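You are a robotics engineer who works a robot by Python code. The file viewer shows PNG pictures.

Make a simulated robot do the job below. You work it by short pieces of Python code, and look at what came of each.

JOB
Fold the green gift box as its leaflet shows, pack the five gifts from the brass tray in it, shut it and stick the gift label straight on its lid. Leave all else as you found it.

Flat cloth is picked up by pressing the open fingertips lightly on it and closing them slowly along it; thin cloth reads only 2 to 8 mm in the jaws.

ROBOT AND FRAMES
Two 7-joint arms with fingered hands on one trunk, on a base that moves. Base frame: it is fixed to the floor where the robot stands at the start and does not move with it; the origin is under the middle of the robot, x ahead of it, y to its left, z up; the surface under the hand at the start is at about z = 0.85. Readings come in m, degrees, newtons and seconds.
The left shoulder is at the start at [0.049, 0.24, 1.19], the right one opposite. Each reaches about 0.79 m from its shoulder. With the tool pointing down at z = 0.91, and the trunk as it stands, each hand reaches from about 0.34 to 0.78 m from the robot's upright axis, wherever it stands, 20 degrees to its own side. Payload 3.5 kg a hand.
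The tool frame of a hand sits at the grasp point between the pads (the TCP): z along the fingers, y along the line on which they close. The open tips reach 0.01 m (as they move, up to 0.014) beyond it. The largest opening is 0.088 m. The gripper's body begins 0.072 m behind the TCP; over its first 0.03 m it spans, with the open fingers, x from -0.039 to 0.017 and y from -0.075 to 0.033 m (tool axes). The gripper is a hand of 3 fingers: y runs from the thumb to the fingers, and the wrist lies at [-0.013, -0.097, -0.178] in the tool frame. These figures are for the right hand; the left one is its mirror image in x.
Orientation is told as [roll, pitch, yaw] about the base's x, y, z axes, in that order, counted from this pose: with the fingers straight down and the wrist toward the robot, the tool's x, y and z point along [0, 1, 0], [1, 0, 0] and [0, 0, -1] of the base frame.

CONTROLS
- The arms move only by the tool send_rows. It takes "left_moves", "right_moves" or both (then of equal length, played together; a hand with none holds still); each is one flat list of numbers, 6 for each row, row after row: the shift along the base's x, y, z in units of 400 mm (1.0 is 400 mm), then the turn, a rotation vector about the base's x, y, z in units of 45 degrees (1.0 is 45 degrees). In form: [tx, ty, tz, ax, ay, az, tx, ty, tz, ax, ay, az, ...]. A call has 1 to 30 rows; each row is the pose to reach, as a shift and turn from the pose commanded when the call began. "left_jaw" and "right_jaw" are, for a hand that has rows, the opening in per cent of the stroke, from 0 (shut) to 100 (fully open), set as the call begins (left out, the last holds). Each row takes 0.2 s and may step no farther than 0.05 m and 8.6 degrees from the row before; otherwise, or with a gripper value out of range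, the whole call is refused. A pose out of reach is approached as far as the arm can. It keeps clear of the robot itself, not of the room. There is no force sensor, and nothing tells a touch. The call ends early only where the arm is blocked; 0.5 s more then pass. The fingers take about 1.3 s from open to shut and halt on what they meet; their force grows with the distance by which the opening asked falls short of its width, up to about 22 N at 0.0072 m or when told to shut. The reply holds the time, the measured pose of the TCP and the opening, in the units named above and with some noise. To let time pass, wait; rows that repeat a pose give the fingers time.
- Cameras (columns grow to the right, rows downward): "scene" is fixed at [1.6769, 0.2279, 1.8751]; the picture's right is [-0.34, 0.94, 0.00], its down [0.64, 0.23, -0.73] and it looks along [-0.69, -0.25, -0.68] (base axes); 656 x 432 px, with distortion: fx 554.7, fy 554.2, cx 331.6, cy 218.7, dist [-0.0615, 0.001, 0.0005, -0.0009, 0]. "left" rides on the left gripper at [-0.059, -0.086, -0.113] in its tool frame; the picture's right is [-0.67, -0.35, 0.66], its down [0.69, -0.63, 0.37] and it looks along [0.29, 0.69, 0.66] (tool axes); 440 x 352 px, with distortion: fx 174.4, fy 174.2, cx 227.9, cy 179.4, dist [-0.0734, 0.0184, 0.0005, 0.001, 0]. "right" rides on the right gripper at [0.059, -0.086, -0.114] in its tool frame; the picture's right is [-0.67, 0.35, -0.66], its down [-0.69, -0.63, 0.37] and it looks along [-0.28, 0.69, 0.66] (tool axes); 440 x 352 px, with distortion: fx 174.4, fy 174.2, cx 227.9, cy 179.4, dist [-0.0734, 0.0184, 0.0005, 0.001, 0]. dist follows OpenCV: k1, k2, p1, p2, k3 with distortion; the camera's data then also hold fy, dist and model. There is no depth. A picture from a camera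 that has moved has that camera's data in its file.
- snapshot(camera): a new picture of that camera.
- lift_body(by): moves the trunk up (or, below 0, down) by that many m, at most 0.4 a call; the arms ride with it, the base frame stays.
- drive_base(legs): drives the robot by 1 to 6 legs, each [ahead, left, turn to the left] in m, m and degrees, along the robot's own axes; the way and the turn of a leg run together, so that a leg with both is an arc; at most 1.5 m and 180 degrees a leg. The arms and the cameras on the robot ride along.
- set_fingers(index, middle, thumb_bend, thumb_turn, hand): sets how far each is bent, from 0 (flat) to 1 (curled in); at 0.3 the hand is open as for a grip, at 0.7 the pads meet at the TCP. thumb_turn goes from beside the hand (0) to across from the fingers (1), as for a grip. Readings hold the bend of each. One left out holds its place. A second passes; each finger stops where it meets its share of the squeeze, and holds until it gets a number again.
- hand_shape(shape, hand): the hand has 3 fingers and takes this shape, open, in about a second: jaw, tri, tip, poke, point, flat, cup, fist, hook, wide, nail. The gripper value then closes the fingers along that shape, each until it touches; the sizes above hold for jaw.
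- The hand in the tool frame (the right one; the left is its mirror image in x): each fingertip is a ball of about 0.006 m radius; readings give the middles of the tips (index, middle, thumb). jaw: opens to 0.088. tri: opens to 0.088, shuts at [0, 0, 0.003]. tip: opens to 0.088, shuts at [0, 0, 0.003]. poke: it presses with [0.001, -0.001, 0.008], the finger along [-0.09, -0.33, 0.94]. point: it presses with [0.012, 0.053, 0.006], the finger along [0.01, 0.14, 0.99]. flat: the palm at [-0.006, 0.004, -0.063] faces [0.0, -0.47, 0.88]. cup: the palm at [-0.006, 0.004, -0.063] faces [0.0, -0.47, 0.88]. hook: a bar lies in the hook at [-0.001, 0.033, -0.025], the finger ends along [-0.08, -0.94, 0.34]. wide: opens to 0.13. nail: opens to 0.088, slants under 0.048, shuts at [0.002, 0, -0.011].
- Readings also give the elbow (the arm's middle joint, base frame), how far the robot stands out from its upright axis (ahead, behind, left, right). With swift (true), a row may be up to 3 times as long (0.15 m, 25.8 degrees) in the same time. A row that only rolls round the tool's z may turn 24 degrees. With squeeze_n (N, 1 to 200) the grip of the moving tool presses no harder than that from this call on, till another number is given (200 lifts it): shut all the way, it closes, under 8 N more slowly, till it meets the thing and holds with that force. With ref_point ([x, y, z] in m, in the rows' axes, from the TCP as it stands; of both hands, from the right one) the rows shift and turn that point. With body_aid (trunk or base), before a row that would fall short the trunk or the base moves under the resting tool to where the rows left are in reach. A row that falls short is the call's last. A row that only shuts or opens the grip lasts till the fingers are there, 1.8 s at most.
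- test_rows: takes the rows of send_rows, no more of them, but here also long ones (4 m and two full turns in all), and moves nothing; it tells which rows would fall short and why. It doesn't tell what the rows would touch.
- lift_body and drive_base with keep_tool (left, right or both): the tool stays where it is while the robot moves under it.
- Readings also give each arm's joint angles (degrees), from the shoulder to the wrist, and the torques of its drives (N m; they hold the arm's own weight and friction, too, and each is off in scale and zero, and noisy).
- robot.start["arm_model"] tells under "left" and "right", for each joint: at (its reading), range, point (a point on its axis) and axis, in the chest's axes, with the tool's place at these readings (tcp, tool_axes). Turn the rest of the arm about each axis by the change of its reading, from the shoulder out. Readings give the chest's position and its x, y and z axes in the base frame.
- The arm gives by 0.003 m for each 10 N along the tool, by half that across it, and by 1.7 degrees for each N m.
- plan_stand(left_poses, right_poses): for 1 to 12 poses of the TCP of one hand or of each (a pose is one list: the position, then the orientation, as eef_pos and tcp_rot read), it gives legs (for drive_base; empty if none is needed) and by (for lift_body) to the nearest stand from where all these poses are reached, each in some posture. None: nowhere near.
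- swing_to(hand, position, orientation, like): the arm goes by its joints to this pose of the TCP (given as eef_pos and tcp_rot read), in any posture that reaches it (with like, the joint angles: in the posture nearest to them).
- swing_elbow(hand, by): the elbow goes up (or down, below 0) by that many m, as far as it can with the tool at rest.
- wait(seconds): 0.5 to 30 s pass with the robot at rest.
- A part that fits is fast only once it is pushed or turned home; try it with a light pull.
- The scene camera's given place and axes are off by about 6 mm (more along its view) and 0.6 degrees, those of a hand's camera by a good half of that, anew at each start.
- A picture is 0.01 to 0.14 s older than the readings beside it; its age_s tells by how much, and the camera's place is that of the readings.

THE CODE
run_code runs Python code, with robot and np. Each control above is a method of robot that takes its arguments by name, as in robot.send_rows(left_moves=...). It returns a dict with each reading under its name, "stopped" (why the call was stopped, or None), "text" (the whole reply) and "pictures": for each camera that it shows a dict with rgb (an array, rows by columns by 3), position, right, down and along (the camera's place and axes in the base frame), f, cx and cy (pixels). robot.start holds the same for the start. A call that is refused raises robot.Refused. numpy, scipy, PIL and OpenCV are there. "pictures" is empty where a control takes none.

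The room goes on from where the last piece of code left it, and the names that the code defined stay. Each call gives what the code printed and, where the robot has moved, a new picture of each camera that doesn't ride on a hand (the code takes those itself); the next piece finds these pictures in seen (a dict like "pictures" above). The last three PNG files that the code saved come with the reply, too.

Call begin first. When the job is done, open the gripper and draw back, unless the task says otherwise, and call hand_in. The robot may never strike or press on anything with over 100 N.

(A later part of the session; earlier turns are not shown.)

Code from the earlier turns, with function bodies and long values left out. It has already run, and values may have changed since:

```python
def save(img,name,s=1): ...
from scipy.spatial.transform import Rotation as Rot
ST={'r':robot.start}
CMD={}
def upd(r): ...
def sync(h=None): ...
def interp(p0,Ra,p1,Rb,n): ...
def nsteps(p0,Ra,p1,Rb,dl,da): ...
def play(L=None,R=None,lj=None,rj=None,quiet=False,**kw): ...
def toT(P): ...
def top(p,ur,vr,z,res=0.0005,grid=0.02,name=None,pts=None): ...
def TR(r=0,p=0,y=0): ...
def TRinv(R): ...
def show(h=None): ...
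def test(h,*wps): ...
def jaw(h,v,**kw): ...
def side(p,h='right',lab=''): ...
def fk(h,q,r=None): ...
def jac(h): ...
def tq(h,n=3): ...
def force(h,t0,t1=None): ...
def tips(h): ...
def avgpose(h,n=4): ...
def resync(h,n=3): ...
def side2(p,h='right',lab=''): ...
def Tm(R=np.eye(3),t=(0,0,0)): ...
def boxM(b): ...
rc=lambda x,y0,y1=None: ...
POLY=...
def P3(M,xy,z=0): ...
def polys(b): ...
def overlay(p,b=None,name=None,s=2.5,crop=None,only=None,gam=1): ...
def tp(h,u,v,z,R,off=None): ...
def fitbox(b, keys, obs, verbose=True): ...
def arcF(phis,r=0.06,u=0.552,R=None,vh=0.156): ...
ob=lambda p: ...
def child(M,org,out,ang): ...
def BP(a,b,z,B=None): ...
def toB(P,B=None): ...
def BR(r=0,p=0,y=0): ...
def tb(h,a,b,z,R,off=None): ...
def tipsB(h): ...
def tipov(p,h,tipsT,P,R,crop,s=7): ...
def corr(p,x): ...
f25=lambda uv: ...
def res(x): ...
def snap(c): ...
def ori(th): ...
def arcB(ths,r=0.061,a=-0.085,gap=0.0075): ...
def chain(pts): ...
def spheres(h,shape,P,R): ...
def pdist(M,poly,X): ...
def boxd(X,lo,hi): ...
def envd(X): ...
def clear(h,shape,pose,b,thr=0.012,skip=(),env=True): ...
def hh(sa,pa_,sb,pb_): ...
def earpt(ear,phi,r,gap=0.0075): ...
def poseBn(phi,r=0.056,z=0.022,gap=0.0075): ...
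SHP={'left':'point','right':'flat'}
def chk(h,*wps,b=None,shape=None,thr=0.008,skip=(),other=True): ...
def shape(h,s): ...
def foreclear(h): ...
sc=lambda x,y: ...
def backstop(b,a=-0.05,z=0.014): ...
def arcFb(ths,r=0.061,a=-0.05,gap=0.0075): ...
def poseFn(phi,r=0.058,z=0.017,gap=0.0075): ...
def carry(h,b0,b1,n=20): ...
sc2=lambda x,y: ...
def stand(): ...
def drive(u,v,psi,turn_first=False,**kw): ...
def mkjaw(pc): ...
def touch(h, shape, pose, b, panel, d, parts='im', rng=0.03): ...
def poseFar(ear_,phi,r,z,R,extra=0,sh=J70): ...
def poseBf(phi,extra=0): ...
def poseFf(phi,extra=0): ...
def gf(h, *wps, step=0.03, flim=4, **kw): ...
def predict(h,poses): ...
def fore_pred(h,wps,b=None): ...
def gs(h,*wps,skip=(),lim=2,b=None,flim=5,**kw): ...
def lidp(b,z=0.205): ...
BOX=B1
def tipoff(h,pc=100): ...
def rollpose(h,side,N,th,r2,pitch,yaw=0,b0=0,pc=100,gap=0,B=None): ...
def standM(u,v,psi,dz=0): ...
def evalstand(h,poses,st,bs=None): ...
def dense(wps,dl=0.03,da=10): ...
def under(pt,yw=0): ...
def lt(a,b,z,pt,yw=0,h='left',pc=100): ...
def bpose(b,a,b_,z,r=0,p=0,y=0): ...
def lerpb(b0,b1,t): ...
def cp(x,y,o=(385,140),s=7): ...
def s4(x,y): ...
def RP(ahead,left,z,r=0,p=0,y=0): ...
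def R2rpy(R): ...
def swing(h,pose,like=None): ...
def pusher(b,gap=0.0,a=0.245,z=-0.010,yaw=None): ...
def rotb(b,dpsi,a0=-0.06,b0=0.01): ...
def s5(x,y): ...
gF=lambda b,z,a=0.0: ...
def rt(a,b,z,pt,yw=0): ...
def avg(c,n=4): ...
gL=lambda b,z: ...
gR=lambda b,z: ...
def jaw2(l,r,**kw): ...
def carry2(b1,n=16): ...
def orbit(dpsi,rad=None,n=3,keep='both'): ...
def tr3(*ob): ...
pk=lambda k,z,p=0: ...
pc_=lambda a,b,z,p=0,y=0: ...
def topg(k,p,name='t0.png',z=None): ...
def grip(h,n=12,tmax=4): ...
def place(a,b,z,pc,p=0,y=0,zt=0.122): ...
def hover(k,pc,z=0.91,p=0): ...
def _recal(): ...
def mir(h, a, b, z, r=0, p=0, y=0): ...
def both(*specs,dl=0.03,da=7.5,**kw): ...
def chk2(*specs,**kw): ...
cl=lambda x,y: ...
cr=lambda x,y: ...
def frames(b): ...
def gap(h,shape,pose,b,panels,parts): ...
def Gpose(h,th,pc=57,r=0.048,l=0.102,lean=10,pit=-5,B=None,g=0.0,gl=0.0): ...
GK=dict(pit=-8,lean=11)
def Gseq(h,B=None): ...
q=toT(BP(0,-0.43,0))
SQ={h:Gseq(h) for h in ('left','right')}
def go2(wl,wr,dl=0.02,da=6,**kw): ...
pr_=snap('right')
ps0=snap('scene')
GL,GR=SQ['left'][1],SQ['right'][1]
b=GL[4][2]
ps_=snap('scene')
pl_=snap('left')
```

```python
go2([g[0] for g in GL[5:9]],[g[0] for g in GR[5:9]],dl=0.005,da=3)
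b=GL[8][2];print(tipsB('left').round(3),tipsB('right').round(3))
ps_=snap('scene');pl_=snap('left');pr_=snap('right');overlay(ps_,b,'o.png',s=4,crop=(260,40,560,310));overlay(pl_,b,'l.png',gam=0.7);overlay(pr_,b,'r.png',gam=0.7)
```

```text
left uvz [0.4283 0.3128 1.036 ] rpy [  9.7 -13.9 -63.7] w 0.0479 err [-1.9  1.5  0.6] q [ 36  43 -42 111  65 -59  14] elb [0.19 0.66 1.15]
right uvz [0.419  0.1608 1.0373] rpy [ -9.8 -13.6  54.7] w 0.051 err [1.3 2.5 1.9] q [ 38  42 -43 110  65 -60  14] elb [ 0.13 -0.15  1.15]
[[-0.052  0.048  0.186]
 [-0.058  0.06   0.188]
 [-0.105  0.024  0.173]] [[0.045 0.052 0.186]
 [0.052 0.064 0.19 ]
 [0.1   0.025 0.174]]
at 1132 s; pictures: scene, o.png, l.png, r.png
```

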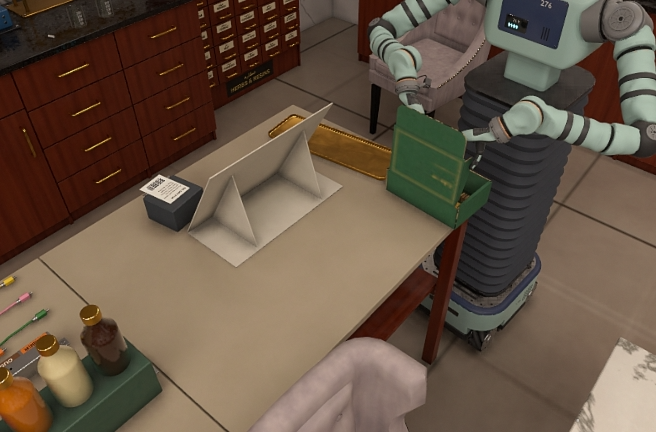

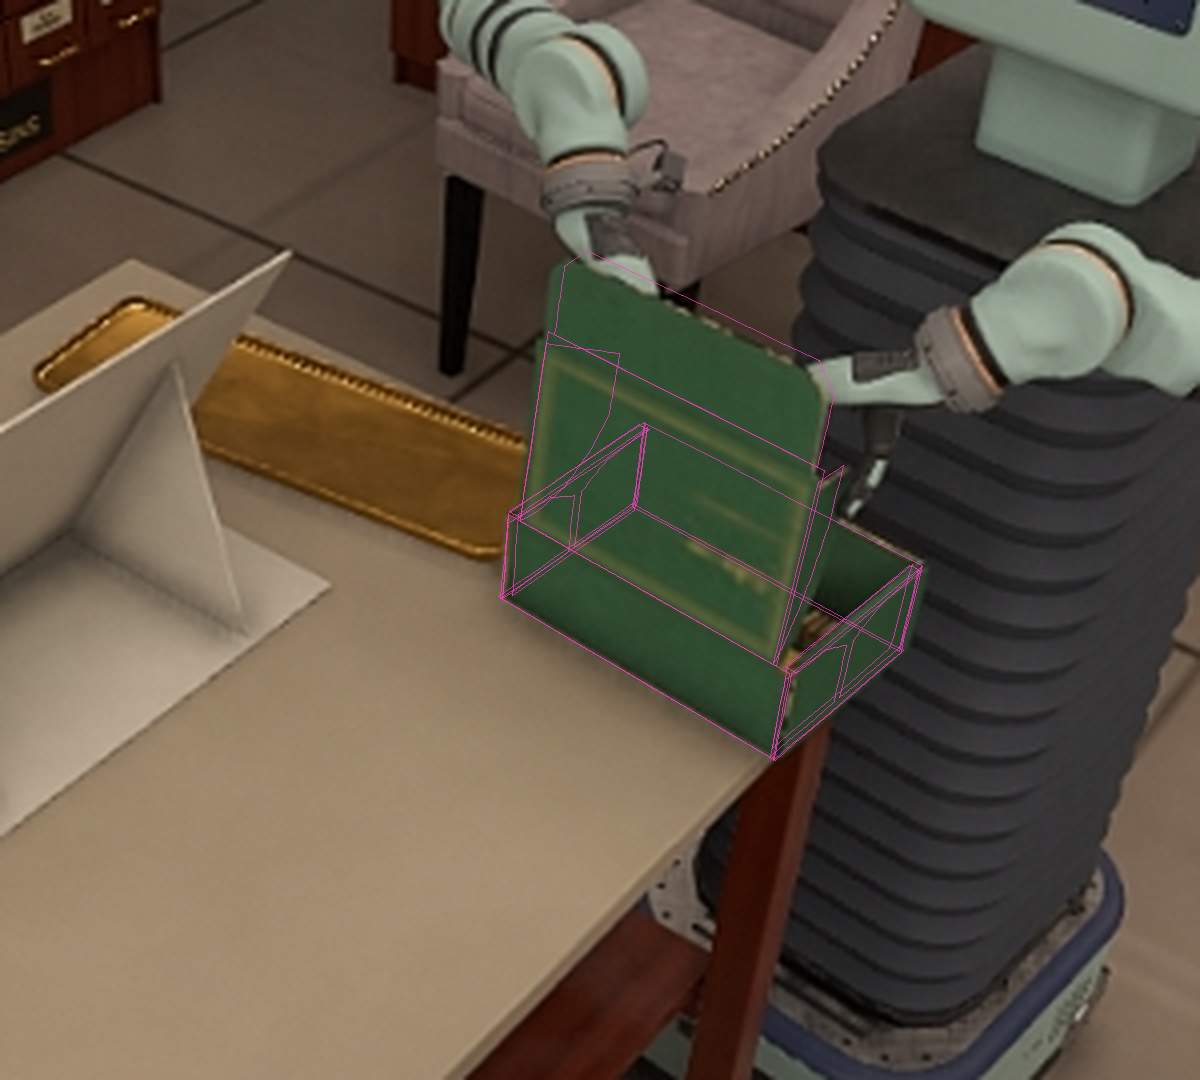

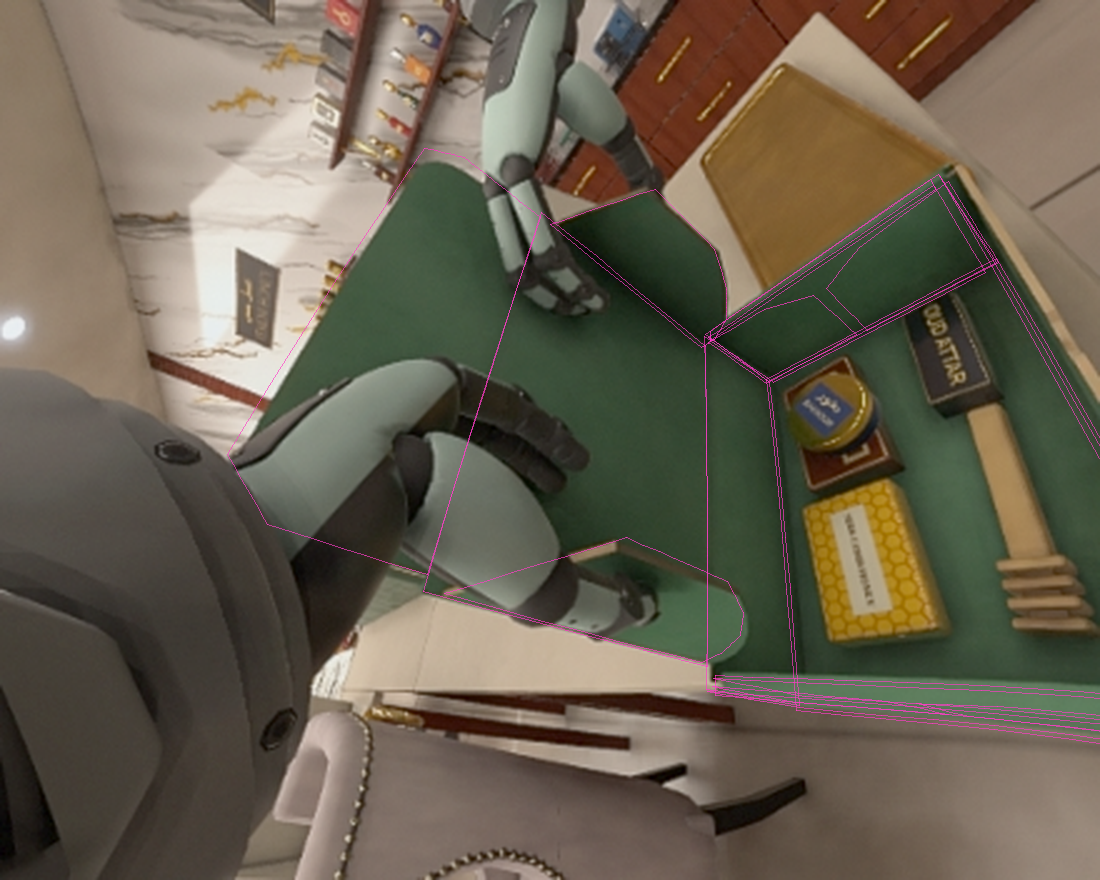

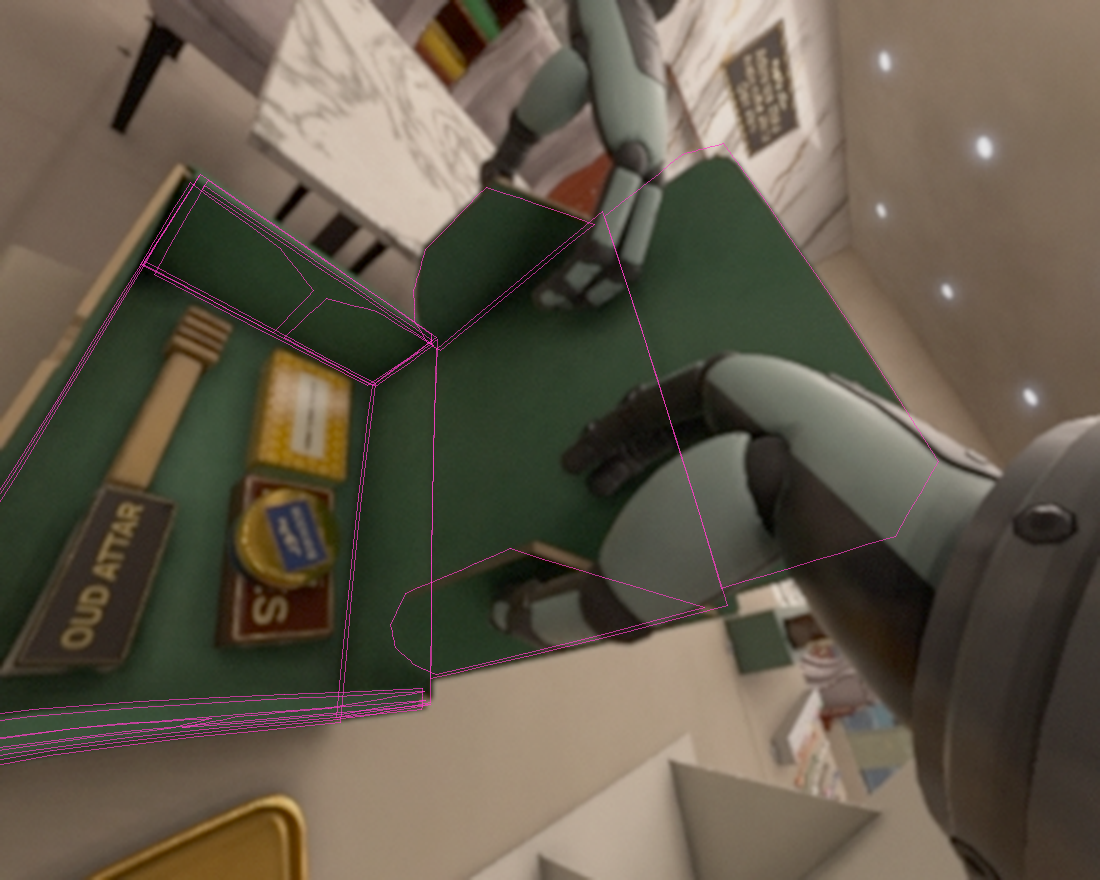

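```python
Bq=dict(BOX,L=3.5)
G2={h:[Gpose(h,t,B=Bq,r=0.046,gl=0.002,**GK) for t in (112,118,123)] for h in ('left','right')}
print([round(g[1]) for g in G2['left']],hh(mkjaw(57),G2['left'][-1][0],mkjaw(57),G2['right'][-1][0]))
go2([g[0] for g in G2['left']],[g[0] for g in G2['right']],dl=0.004,da=3);tD=ST['r']['t']
b=G2['left'][-1][2];print(tipsB('left').round(3),tipsB('right').round(3))
ps_=snap('scene');pl_=snap('left');pr_=snap('right');overlay(ps_,b,'o.png',s=4,crop=(260,40,560,310));overlay(pl_,b,'l.png',gam=0.7);overlay(pr_,b,'r.png',gam=0.7)
```

```text
[62, 64, 65] (np.float64(0.051), 'i', 'i')
left uvz [0.4325 0.2958 1.0378] rpy [ 10.  -13.  -71.7] w 0.051 err [-1.7  0.6  1. ] q [ 41  43 -45 106  74 -57   2] elb [0.21 0.65 1.16]
right uvz [0.4236 0.176  1.0384] rpy [-10.4 -12.4  62.4] w 0.0502 err [-0.5  2.5  1.6] q [ 42  42 -46 105  73 -58   4] elb [ 0.15 -0.15  1.16]
[[-0.031  0.05   0.189]
 [-0.037  0.063  0.19 ]
 [-0.09   0.031  0.175]] [[0.028 0.052 0.187]
 [0.034 0.064 0.191]
 [0.087 0.032 0.176]]
at 1134 s; pictures: scene, o.png, l.png, r.png
```

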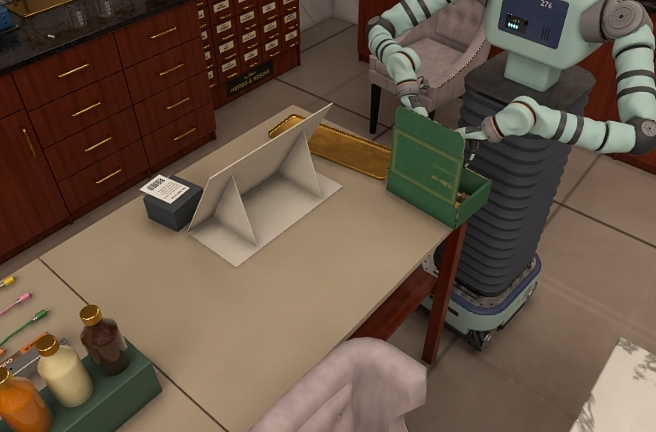

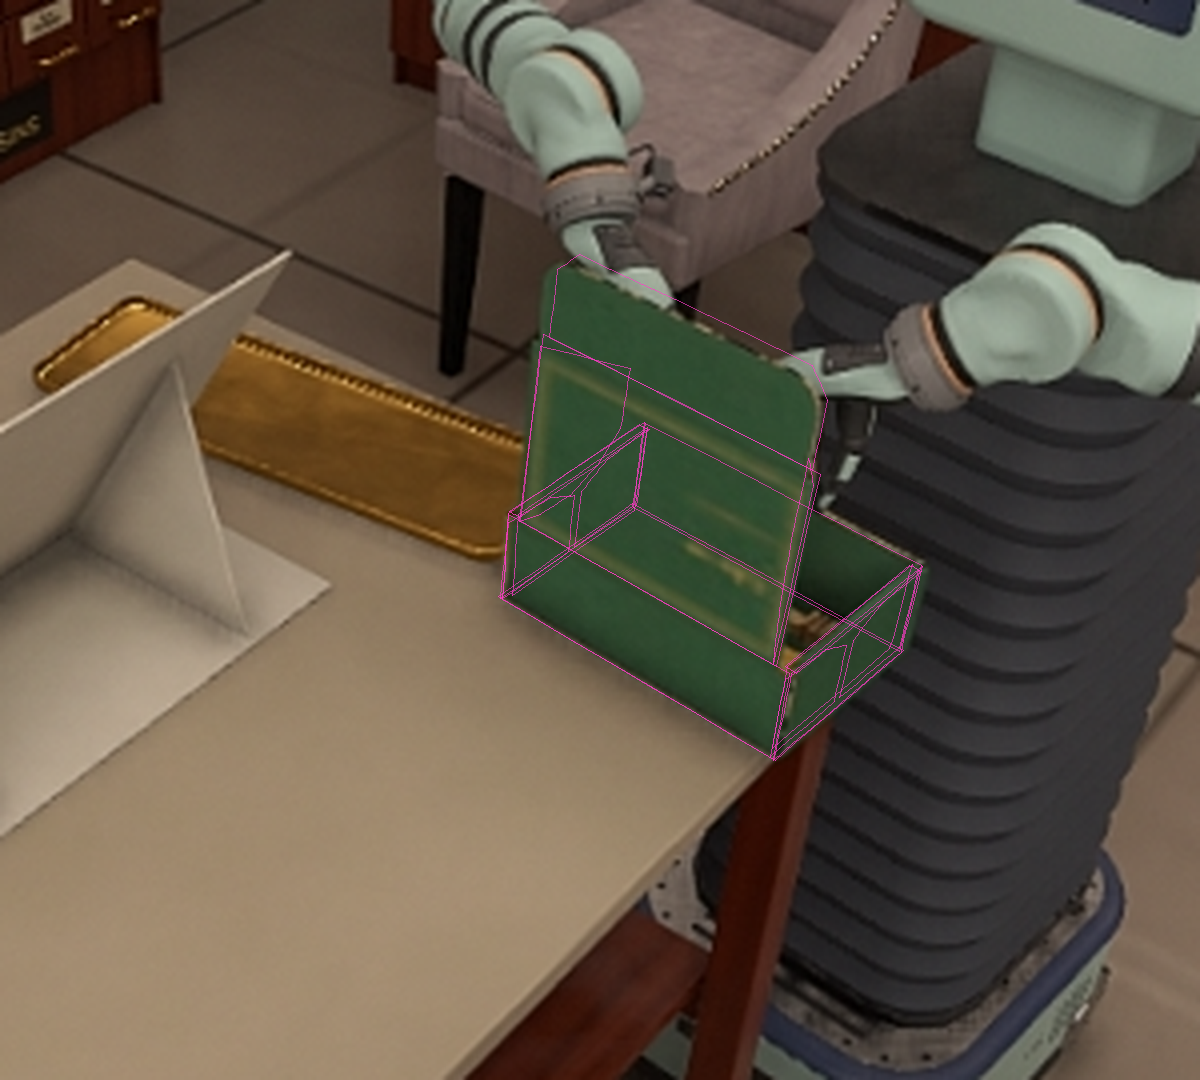

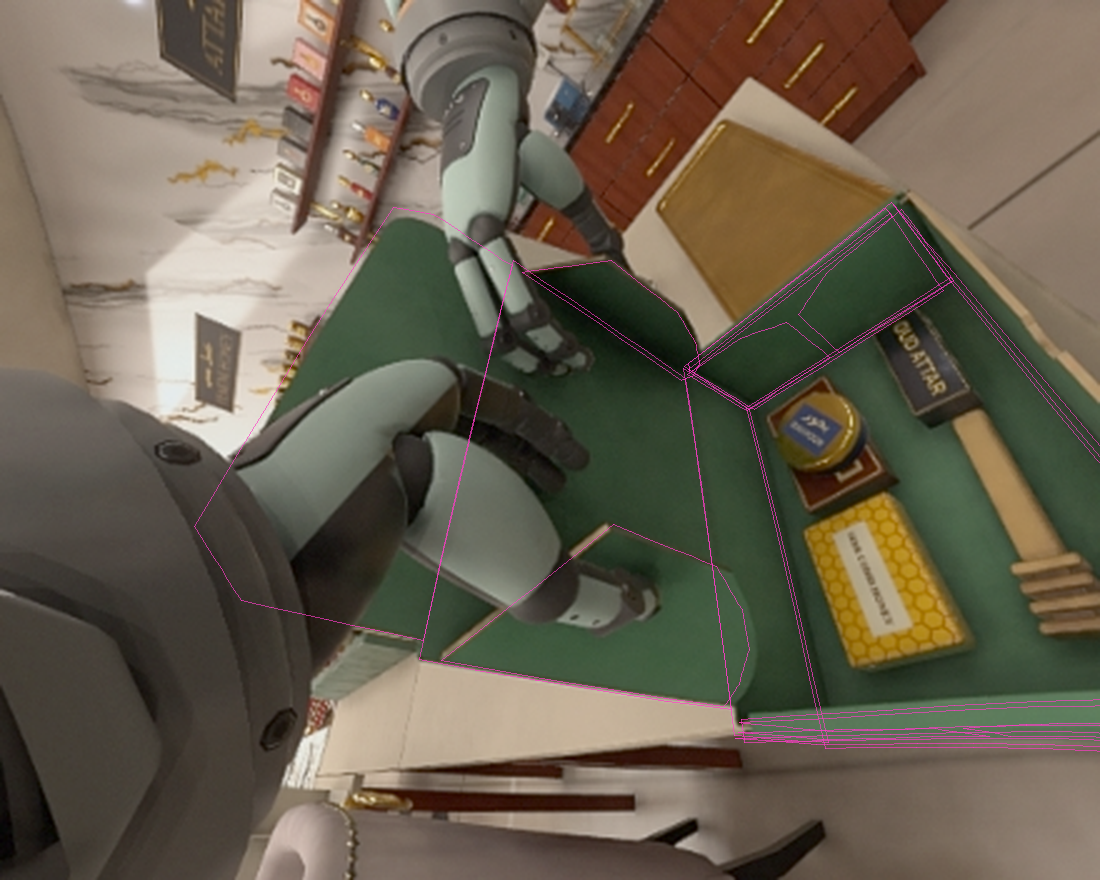

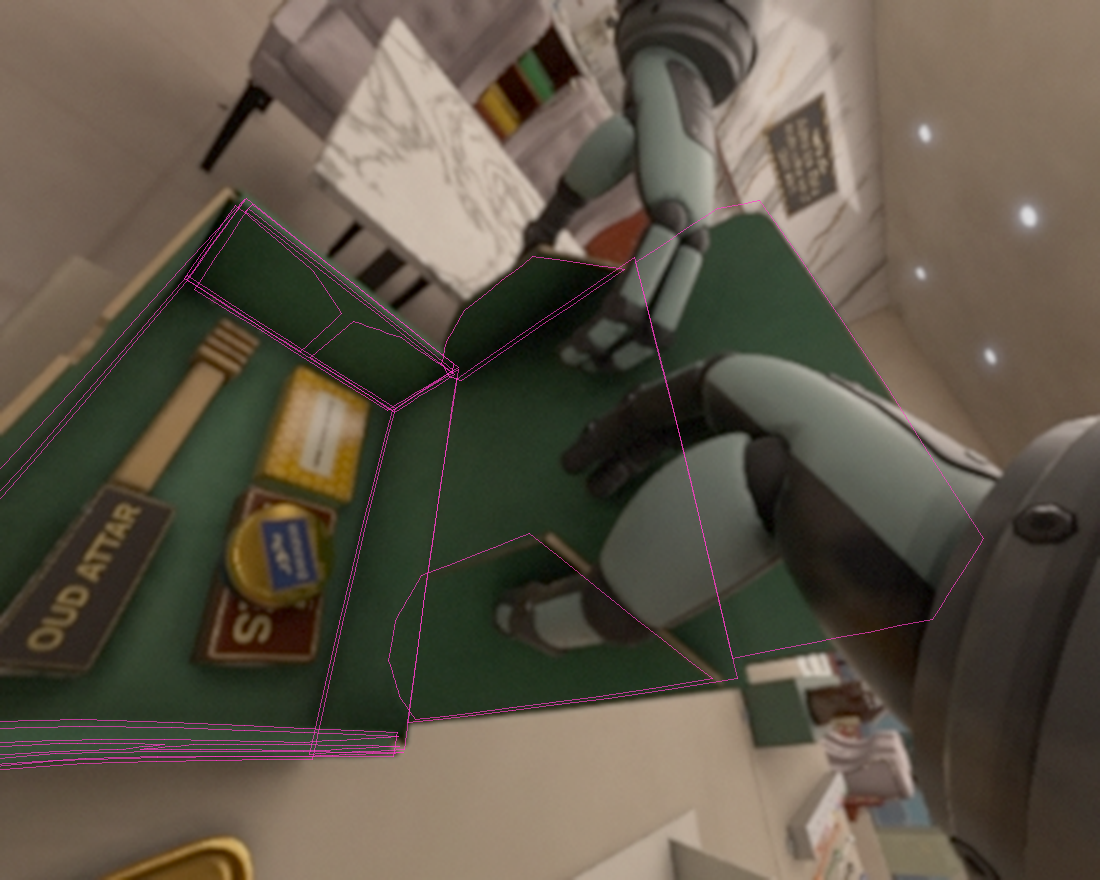

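```python
upd(robot.wait(seconds=5))
def backoff(ths=(110,95,80,68)):
    Gs={h:[Gpose(h,t,B=Bq,r=0.047,gl=0.006,**GK) for t in ths] for h in ('left','right')}
    go2([g[0] for g in Gs['left']],[g[0] for g in Gs['right']],dl=0.006,da=3)
backoff();upd(robot.wait(seconds=3))
b=dict(Bq,Dn=90,Df=90)
ps_=snap('scene');pl_=snap('left');pr_=snap('right');overlay(ps_,b,'o.png',s=4,crop=(260,40,560,310));overlay(pl_,b,'l.png',gam=0.7);overlay(pr_,b,'r.png',gam=0.7)
```

```text
left uvz [0.4359 0.3372 1.0363] rpy [ 10.4 -11.7 -78.1] w 0.0492 err [-0.6 -0.7  0. ] q [ 41  49 -44 104  90 -56 -14] elb [0.2  0.69 1.18]
right uvz [0.42   0.1339 1.0376] rpy [-10.7 -11.3  68.9] w 0.05 err [0.4 2.9 1.3] q [ 42  48 -45 104  88 -56 -13] elb [ 0.14 -0.17  1.17]
at 1144 s; pictures: scene, o.png, l.png, r.png
```

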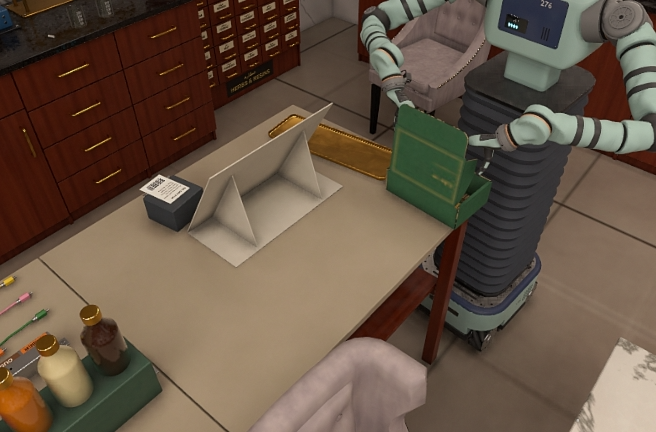

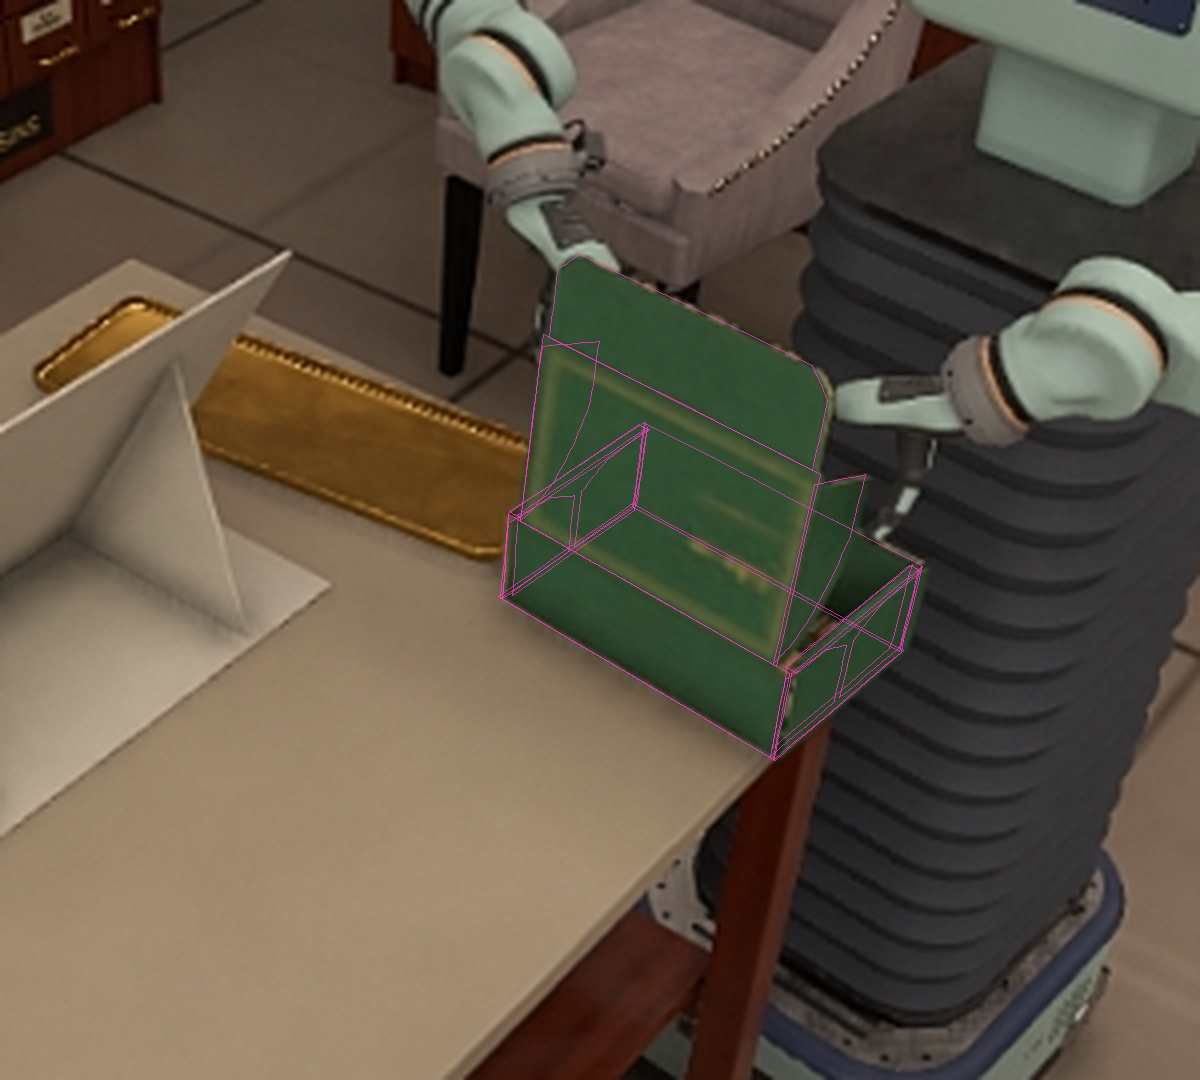

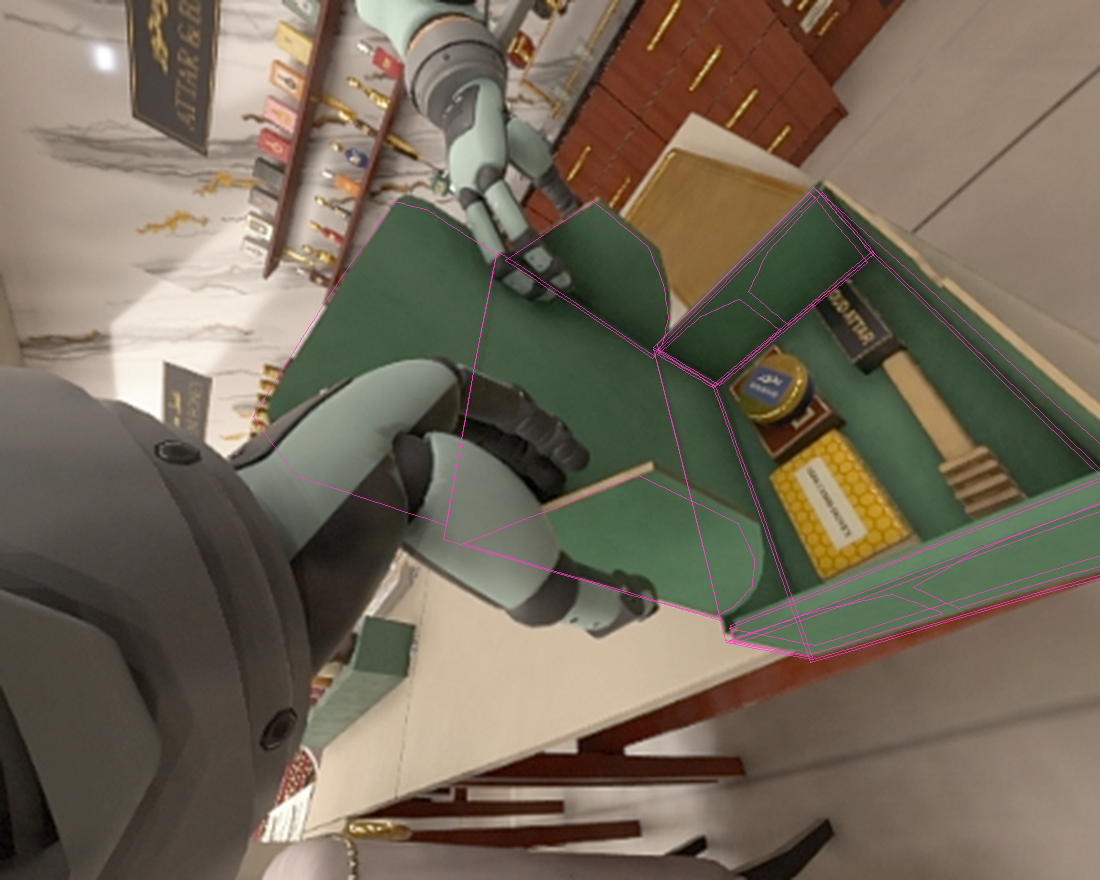

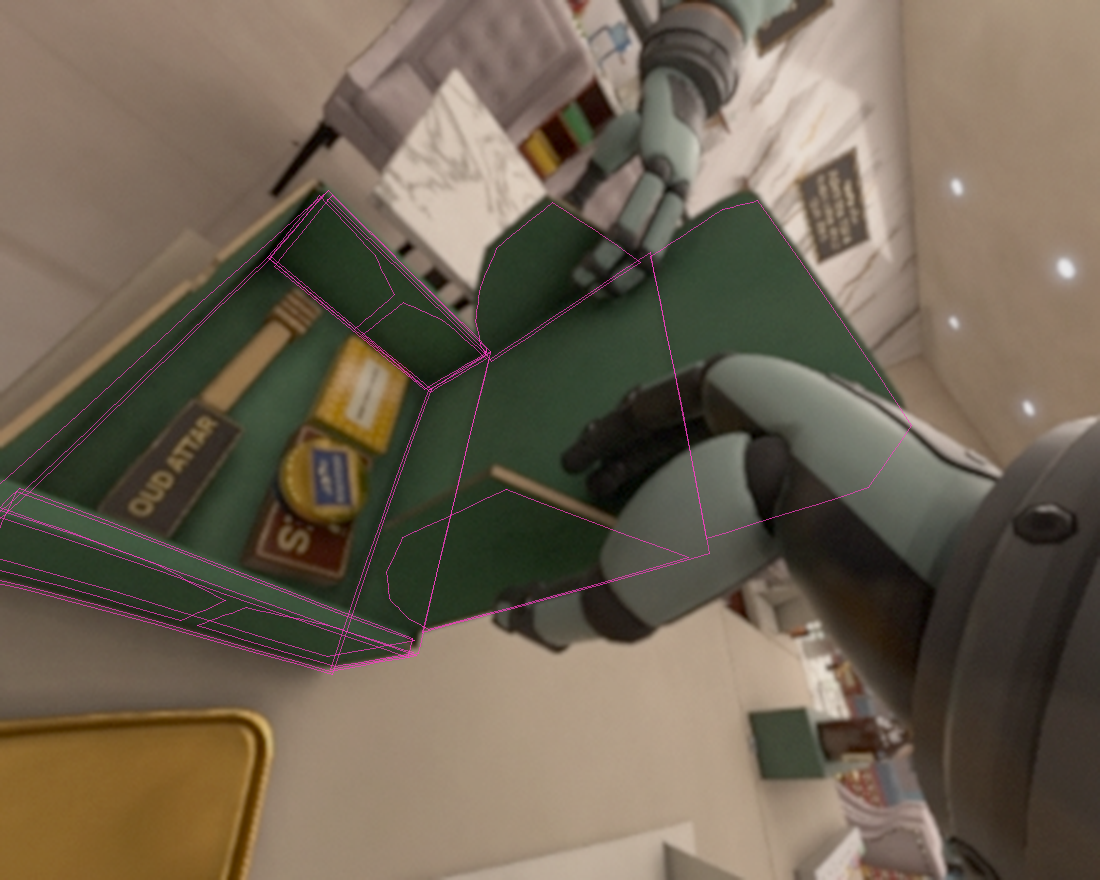

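```python
import inspect, time
print(BOX)
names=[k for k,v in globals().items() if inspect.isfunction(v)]
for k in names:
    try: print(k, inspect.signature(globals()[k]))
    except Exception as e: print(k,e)
p=snap('scene')
save(p['rgb'],'scene.png',2)
```

```text
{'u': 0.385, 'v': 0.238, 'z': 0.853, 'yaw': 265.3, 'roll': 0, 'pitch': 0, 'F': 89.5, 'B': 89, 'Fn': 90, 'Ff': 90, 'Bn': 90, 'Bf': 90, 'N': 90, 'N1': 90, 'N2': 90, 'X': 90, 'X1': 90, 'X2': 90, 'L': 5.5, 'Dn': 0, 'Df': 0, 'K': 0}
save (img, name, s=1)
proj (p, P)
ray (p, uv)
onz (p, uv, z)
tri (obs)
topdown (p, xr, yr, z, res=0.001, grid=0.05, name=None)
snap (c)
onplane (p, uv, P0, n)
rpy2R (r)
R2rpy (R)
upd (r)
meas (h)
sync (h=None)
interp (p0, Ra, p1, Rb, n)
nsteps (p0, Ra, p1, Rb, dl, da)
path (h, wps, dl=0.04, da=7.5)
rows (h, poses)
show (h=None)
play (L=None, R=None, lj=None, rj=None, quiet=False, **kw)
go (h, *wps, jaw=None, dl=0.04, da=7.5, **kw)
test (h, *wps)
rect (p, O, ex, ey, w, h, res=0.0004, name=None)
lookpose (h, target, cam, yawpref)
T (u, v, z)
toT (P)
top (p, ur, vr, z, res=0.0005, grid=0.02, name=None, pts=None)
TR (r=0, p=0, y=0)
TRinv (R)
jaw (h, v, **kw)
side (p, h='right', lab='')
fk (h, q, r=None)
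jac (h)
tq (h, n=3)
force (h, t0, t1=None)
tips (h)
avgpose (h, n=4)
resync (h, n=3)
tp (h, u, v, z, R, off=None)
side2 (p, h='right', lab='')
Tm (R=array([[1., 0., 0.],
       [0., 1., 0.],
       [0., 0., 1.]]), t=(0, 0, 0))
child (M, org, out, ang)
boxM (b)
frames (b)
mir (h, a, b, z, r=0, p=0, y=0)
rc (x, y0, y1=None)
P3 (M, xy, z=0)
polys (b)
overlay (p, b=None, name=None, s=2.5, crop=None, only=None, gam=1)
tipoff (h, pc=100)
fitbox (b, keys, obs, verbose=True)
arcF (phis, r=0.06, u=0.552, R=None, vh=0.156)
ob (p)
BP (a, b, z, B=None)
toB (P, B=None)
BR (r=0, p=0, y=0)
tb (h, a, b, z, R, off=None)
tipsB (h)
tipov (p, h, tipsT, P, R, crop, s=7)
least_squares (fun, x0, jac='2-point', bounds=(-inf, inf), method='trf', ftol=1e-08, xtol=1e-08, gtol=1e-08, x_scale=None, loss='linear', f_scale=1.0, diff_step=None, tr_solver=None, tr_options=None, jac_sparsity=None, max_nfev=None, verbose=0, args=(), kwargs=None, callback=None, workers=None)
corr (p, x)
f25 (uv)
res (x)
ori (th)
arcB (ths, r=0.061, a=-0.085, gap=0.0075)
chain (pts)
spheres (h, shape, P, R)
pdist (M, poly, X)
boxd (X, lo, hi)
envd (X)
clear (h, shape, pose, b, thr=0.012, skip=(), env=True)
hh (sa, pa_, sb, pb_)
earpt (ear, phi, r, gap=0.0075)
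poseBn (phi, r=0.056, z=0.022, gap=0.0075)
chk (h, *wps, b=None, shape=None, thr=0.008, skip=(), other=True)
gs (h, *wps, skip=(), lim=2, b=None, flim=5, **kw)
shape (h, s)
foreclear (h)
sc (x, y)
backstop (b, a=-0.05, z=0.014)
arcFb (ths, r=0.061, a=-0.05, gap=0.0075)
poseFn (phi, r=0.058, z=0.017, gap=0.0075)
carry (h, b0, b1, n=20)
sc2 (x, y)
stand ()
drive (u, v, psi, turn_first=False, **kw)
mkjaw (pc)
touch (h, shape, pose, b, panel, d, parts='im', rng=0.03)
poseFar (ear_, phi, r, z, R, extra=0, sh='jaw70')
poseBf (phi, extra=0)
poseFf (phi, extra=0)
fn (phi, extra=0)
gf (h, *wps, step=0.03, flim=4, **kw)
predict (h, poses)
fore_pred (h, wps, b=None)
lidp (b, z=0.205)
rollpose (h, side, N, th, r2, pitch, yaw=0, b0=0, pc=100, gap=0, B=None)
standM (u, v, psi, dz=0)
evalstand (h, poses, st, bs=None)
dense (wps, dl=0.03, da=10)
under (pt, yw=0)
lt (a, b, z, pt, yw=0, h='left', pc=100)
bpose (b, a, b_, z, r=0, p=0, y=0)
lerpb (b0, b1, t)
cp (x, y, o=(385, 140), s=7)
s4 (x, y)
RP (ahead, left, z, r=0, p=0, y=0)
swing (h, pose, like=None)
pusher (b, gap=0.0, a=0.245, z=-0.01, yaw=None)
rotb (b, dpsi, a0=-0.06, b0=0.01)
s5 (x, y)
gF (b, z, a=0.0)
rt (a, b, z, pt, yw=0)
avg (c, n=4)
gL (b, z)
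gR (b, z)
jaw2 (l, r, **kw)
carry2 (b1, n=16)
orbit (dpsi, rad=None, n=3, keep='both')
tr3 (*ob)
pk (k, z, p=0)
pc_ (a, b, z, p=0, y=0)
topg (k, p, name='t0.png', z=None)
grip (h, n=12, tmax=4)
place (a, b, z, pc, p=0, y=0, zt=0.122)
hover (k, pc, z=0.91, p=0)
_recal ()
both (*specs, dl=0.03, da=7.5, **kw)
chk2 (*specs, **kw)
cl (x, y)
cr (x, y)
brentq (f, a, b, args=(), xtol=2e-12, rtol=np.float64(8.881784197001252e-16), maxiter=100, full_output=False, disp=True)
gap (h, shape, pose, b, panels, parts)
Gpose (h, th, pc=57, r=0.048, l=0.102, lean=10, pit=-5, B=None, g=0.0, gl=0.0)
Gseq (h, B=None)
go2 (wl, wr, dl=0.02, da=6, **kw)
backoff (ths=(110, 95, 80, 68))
at 1144 s; pictures: scene.png
```

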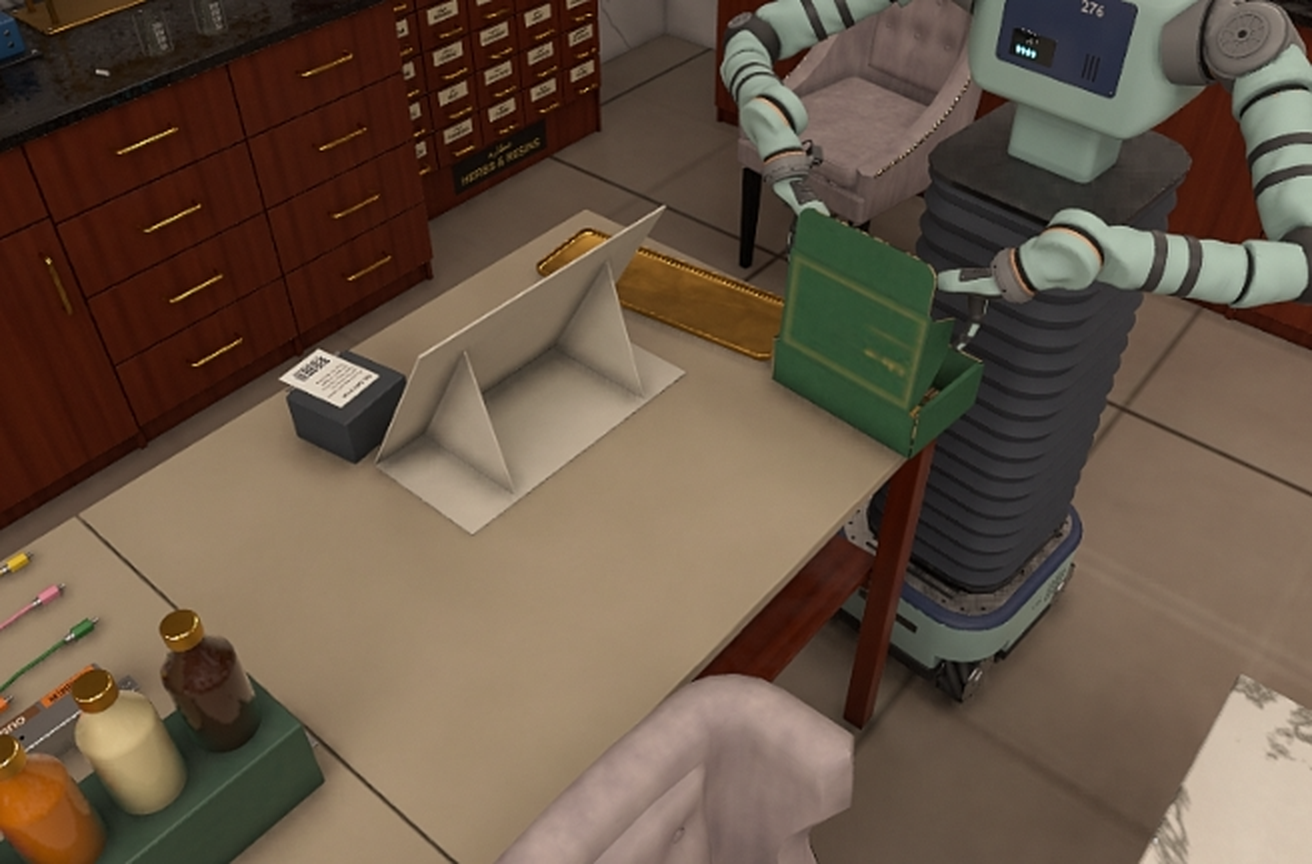

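```python
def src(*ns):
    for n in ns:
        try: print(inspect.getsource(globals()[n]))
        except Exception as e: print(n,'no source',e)
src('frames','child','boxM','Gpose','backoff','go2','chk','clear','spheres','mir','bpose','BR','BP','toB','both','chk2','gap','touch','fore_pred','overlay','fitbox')
print({k:np.round(v,4).tolist() for k,v in POLY.items() if k in ('L','K','Dn','Df','F','B')})
print(GK)
```

```text
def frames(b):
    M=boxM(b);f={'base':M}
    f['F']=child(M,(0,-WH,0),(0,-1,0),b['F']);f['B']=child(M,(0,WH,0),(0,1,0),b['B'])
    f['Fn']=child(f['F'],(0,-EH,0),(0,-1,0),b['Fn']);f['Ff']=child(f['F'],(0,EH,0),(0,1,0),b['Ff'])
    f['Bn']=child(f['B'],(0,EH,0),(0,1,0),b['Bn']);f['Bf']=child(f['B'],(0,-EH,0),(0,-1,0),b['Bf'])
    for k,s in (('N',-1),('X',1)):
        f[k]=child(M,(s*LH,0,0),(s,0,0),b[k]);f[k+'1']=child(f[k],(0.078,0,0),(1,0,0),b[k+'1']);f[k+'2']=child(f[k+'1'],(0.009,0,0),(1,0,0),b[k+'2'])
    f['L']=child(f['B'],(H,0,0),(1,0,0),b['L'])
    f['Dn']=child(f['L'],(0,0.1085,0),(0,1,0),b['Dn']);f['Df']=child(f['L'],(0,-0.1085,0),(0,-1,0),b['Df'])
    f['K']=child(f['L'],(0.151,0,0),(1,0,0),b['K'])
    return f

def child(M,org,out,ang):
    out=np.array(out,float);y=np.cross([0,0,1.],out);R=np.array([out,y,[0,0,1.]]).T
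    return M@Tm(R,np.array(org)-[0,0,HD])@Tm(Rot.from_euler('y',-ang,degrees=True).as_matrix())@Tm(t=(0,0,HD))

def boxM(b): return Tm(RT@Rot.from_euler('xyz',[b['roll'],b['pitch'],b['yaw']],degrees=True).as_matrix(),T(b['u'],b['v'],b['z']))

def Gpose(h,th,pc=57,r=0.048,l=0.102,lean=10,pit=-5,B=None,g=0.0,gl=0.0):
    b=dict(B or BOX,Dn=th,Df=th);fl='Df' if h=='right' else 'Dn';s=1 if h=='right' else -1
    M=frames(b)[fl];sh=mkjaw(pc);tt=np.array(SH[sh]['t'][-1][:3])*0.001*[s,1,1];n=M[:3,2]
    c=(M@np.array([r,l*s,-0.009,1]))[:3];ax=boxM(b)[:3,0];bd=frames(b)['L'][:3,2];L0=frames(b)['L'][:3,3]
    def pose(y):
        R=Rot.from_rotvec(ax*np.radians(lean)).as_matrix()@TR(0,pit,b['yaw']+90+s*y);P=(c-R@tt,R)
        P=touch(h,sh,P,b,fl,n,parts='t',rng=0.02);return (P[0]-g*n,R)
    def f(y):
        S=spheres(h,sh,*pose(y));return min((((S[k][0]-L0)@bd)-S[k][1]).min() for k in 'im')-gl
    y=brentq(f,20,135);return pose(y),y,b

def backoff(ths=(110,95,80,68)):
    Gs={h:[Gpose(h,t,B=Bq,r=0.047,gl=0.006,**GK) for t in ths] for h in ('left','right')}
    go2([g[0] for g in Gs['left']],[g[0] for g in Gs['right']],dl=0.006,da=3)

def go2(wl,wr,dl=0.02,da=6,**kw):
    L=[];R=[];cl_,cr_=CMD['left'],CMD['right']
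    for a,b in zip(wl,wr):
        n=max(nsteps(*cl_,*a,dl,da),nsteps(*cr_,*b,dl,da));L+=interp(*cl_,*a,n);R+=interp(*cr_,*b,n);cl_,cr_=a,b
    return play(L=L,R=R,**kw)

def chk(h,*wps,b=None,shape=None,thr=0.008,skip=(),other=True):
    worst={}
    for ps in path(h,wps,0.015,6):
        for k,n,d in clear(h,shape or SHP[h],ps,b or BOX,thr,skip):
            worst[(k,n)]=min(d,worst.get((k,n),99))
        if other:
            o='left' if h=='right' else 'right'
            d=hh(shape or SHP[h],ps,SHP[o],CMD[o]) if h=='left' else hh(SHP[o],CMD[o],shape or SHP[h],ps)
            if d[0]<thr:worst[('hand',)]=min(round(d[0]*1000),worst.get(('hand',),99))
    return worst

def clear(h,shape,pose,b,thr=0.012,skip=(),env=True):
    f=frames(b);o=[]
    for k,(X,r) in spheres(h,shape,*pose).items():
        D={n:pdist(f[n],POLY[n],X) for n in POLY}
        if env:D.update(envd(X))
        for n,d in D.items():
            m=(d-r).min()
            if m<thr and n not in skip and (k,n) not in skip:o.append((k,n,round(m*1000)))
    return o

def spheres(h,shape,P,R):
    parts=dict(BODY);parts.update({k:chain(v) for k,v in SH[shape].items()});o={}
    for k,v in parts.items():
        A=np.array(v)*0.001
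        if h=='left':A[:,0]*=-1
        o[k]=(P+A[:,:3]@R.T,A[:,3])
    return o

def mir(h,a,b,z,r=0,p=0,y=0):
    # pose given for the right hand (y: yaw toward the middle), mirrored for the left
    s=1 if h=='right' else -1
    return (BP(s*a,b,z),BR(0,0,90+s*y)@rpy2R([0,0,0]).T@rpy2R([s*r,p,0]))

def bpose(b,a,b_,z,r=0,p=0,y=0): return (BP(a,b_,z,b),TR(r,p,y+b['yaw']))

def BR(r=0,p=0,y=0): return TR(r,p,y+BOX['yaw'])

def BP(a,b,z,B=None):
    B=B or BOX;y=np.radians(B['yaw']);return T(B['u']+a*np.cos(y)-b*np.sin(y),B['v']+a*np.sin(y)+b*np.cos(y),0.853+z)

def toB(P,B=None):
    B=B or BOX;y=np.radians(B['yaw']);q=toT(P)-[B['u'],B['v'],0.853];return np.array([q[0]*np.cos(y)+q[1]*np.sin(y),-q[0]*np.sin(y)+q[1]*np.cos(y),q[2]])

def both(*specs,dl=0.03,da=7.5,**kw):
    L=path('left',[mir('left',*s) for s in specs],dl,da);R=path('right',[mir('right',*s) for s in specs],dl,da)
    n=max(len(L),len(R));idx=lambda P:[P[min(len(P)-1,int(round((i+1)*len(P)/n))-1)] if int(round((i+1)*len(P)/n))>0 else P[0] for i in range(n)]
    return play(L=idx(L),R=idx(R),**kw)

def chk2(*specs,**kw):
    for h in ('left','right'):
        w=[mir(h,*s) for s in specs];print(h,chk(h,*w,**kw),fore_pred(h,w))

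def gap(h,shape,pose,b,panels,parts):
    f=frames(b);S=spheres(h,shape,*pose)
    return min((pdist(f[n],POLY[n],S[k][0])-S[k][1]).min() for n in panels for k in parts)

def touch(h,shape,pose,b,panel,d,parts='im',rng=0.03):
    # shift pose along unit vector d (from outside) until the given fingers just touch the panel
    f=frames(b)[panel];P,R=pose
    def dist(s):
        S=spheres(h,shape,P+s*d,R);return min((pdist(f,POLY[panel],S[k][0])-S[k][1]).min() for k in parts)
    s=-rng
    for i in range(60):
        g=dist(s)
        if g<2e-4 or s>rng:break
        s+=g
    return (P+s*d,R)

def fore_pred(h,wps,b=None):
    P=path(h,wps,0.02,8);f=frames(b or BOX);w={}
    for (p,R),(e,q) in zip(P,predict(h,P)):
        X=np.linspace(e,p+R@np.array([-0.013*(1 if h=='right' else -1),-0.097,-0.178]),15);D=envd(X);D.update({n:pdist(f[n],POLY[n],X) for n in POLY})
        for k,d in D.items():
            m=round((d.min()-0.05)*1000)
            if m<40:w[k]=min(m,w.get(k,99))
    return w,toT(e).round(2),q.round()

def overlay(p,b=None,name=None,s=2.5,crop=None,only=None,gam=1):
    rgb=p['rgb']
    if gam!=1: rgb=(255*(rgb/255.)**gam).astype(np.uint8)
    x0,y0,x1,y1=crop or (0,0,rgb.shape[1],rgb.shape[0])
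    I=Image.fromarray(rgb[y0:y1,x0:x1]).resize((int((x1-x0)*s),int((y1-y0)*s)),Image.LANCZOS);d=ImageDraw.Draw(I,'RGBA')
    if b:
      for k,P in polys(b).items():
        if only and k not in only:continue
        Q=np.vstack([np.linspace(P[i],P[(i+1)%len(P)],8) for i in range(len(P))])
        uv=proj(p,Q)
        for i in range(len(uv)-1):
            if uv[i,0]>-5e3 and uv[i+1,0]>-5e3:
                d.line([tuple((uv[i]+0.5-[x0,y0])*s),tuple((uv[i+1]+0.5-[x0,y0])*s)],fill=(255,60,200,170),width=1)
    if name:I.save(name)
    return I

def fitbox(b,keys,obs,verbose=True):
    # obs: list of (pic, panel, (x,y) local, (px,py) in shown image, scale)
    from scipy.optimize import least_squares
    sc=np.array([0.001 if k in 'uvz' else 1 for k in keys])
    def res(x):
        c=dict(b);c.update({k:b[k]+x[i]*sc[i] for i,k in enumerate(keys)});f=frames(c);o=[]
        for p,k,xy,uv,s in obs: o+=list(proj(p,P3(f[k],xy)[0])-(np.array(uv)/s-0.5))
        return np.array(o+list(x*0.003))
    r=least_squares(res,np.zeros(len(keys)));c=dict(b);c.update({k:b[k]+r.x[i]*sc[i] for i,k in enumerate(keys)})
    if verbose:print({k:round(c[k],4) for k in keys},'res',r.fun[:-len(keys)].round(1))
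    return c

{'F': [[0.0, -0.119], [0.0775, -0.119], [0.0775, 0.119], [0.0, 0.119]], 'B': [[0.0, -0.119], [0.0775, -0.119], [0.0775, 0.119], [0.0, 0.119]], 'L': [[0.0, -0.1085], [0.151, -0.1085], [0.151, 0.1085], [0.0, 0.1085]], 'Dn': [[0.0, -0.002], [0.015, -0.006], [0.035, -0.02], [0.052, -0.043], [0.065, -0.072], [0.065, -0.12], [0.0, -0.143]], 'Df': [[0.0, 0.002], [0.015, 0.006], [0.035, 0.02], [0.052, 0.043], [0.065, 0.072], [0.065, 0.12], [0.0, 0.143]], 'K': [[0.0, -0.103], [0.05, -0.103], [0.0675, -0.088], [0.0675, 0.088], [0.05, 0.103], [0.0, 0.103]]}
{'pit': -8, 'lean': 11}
at 1144 s; pictures: none, as the robot has not moved
```

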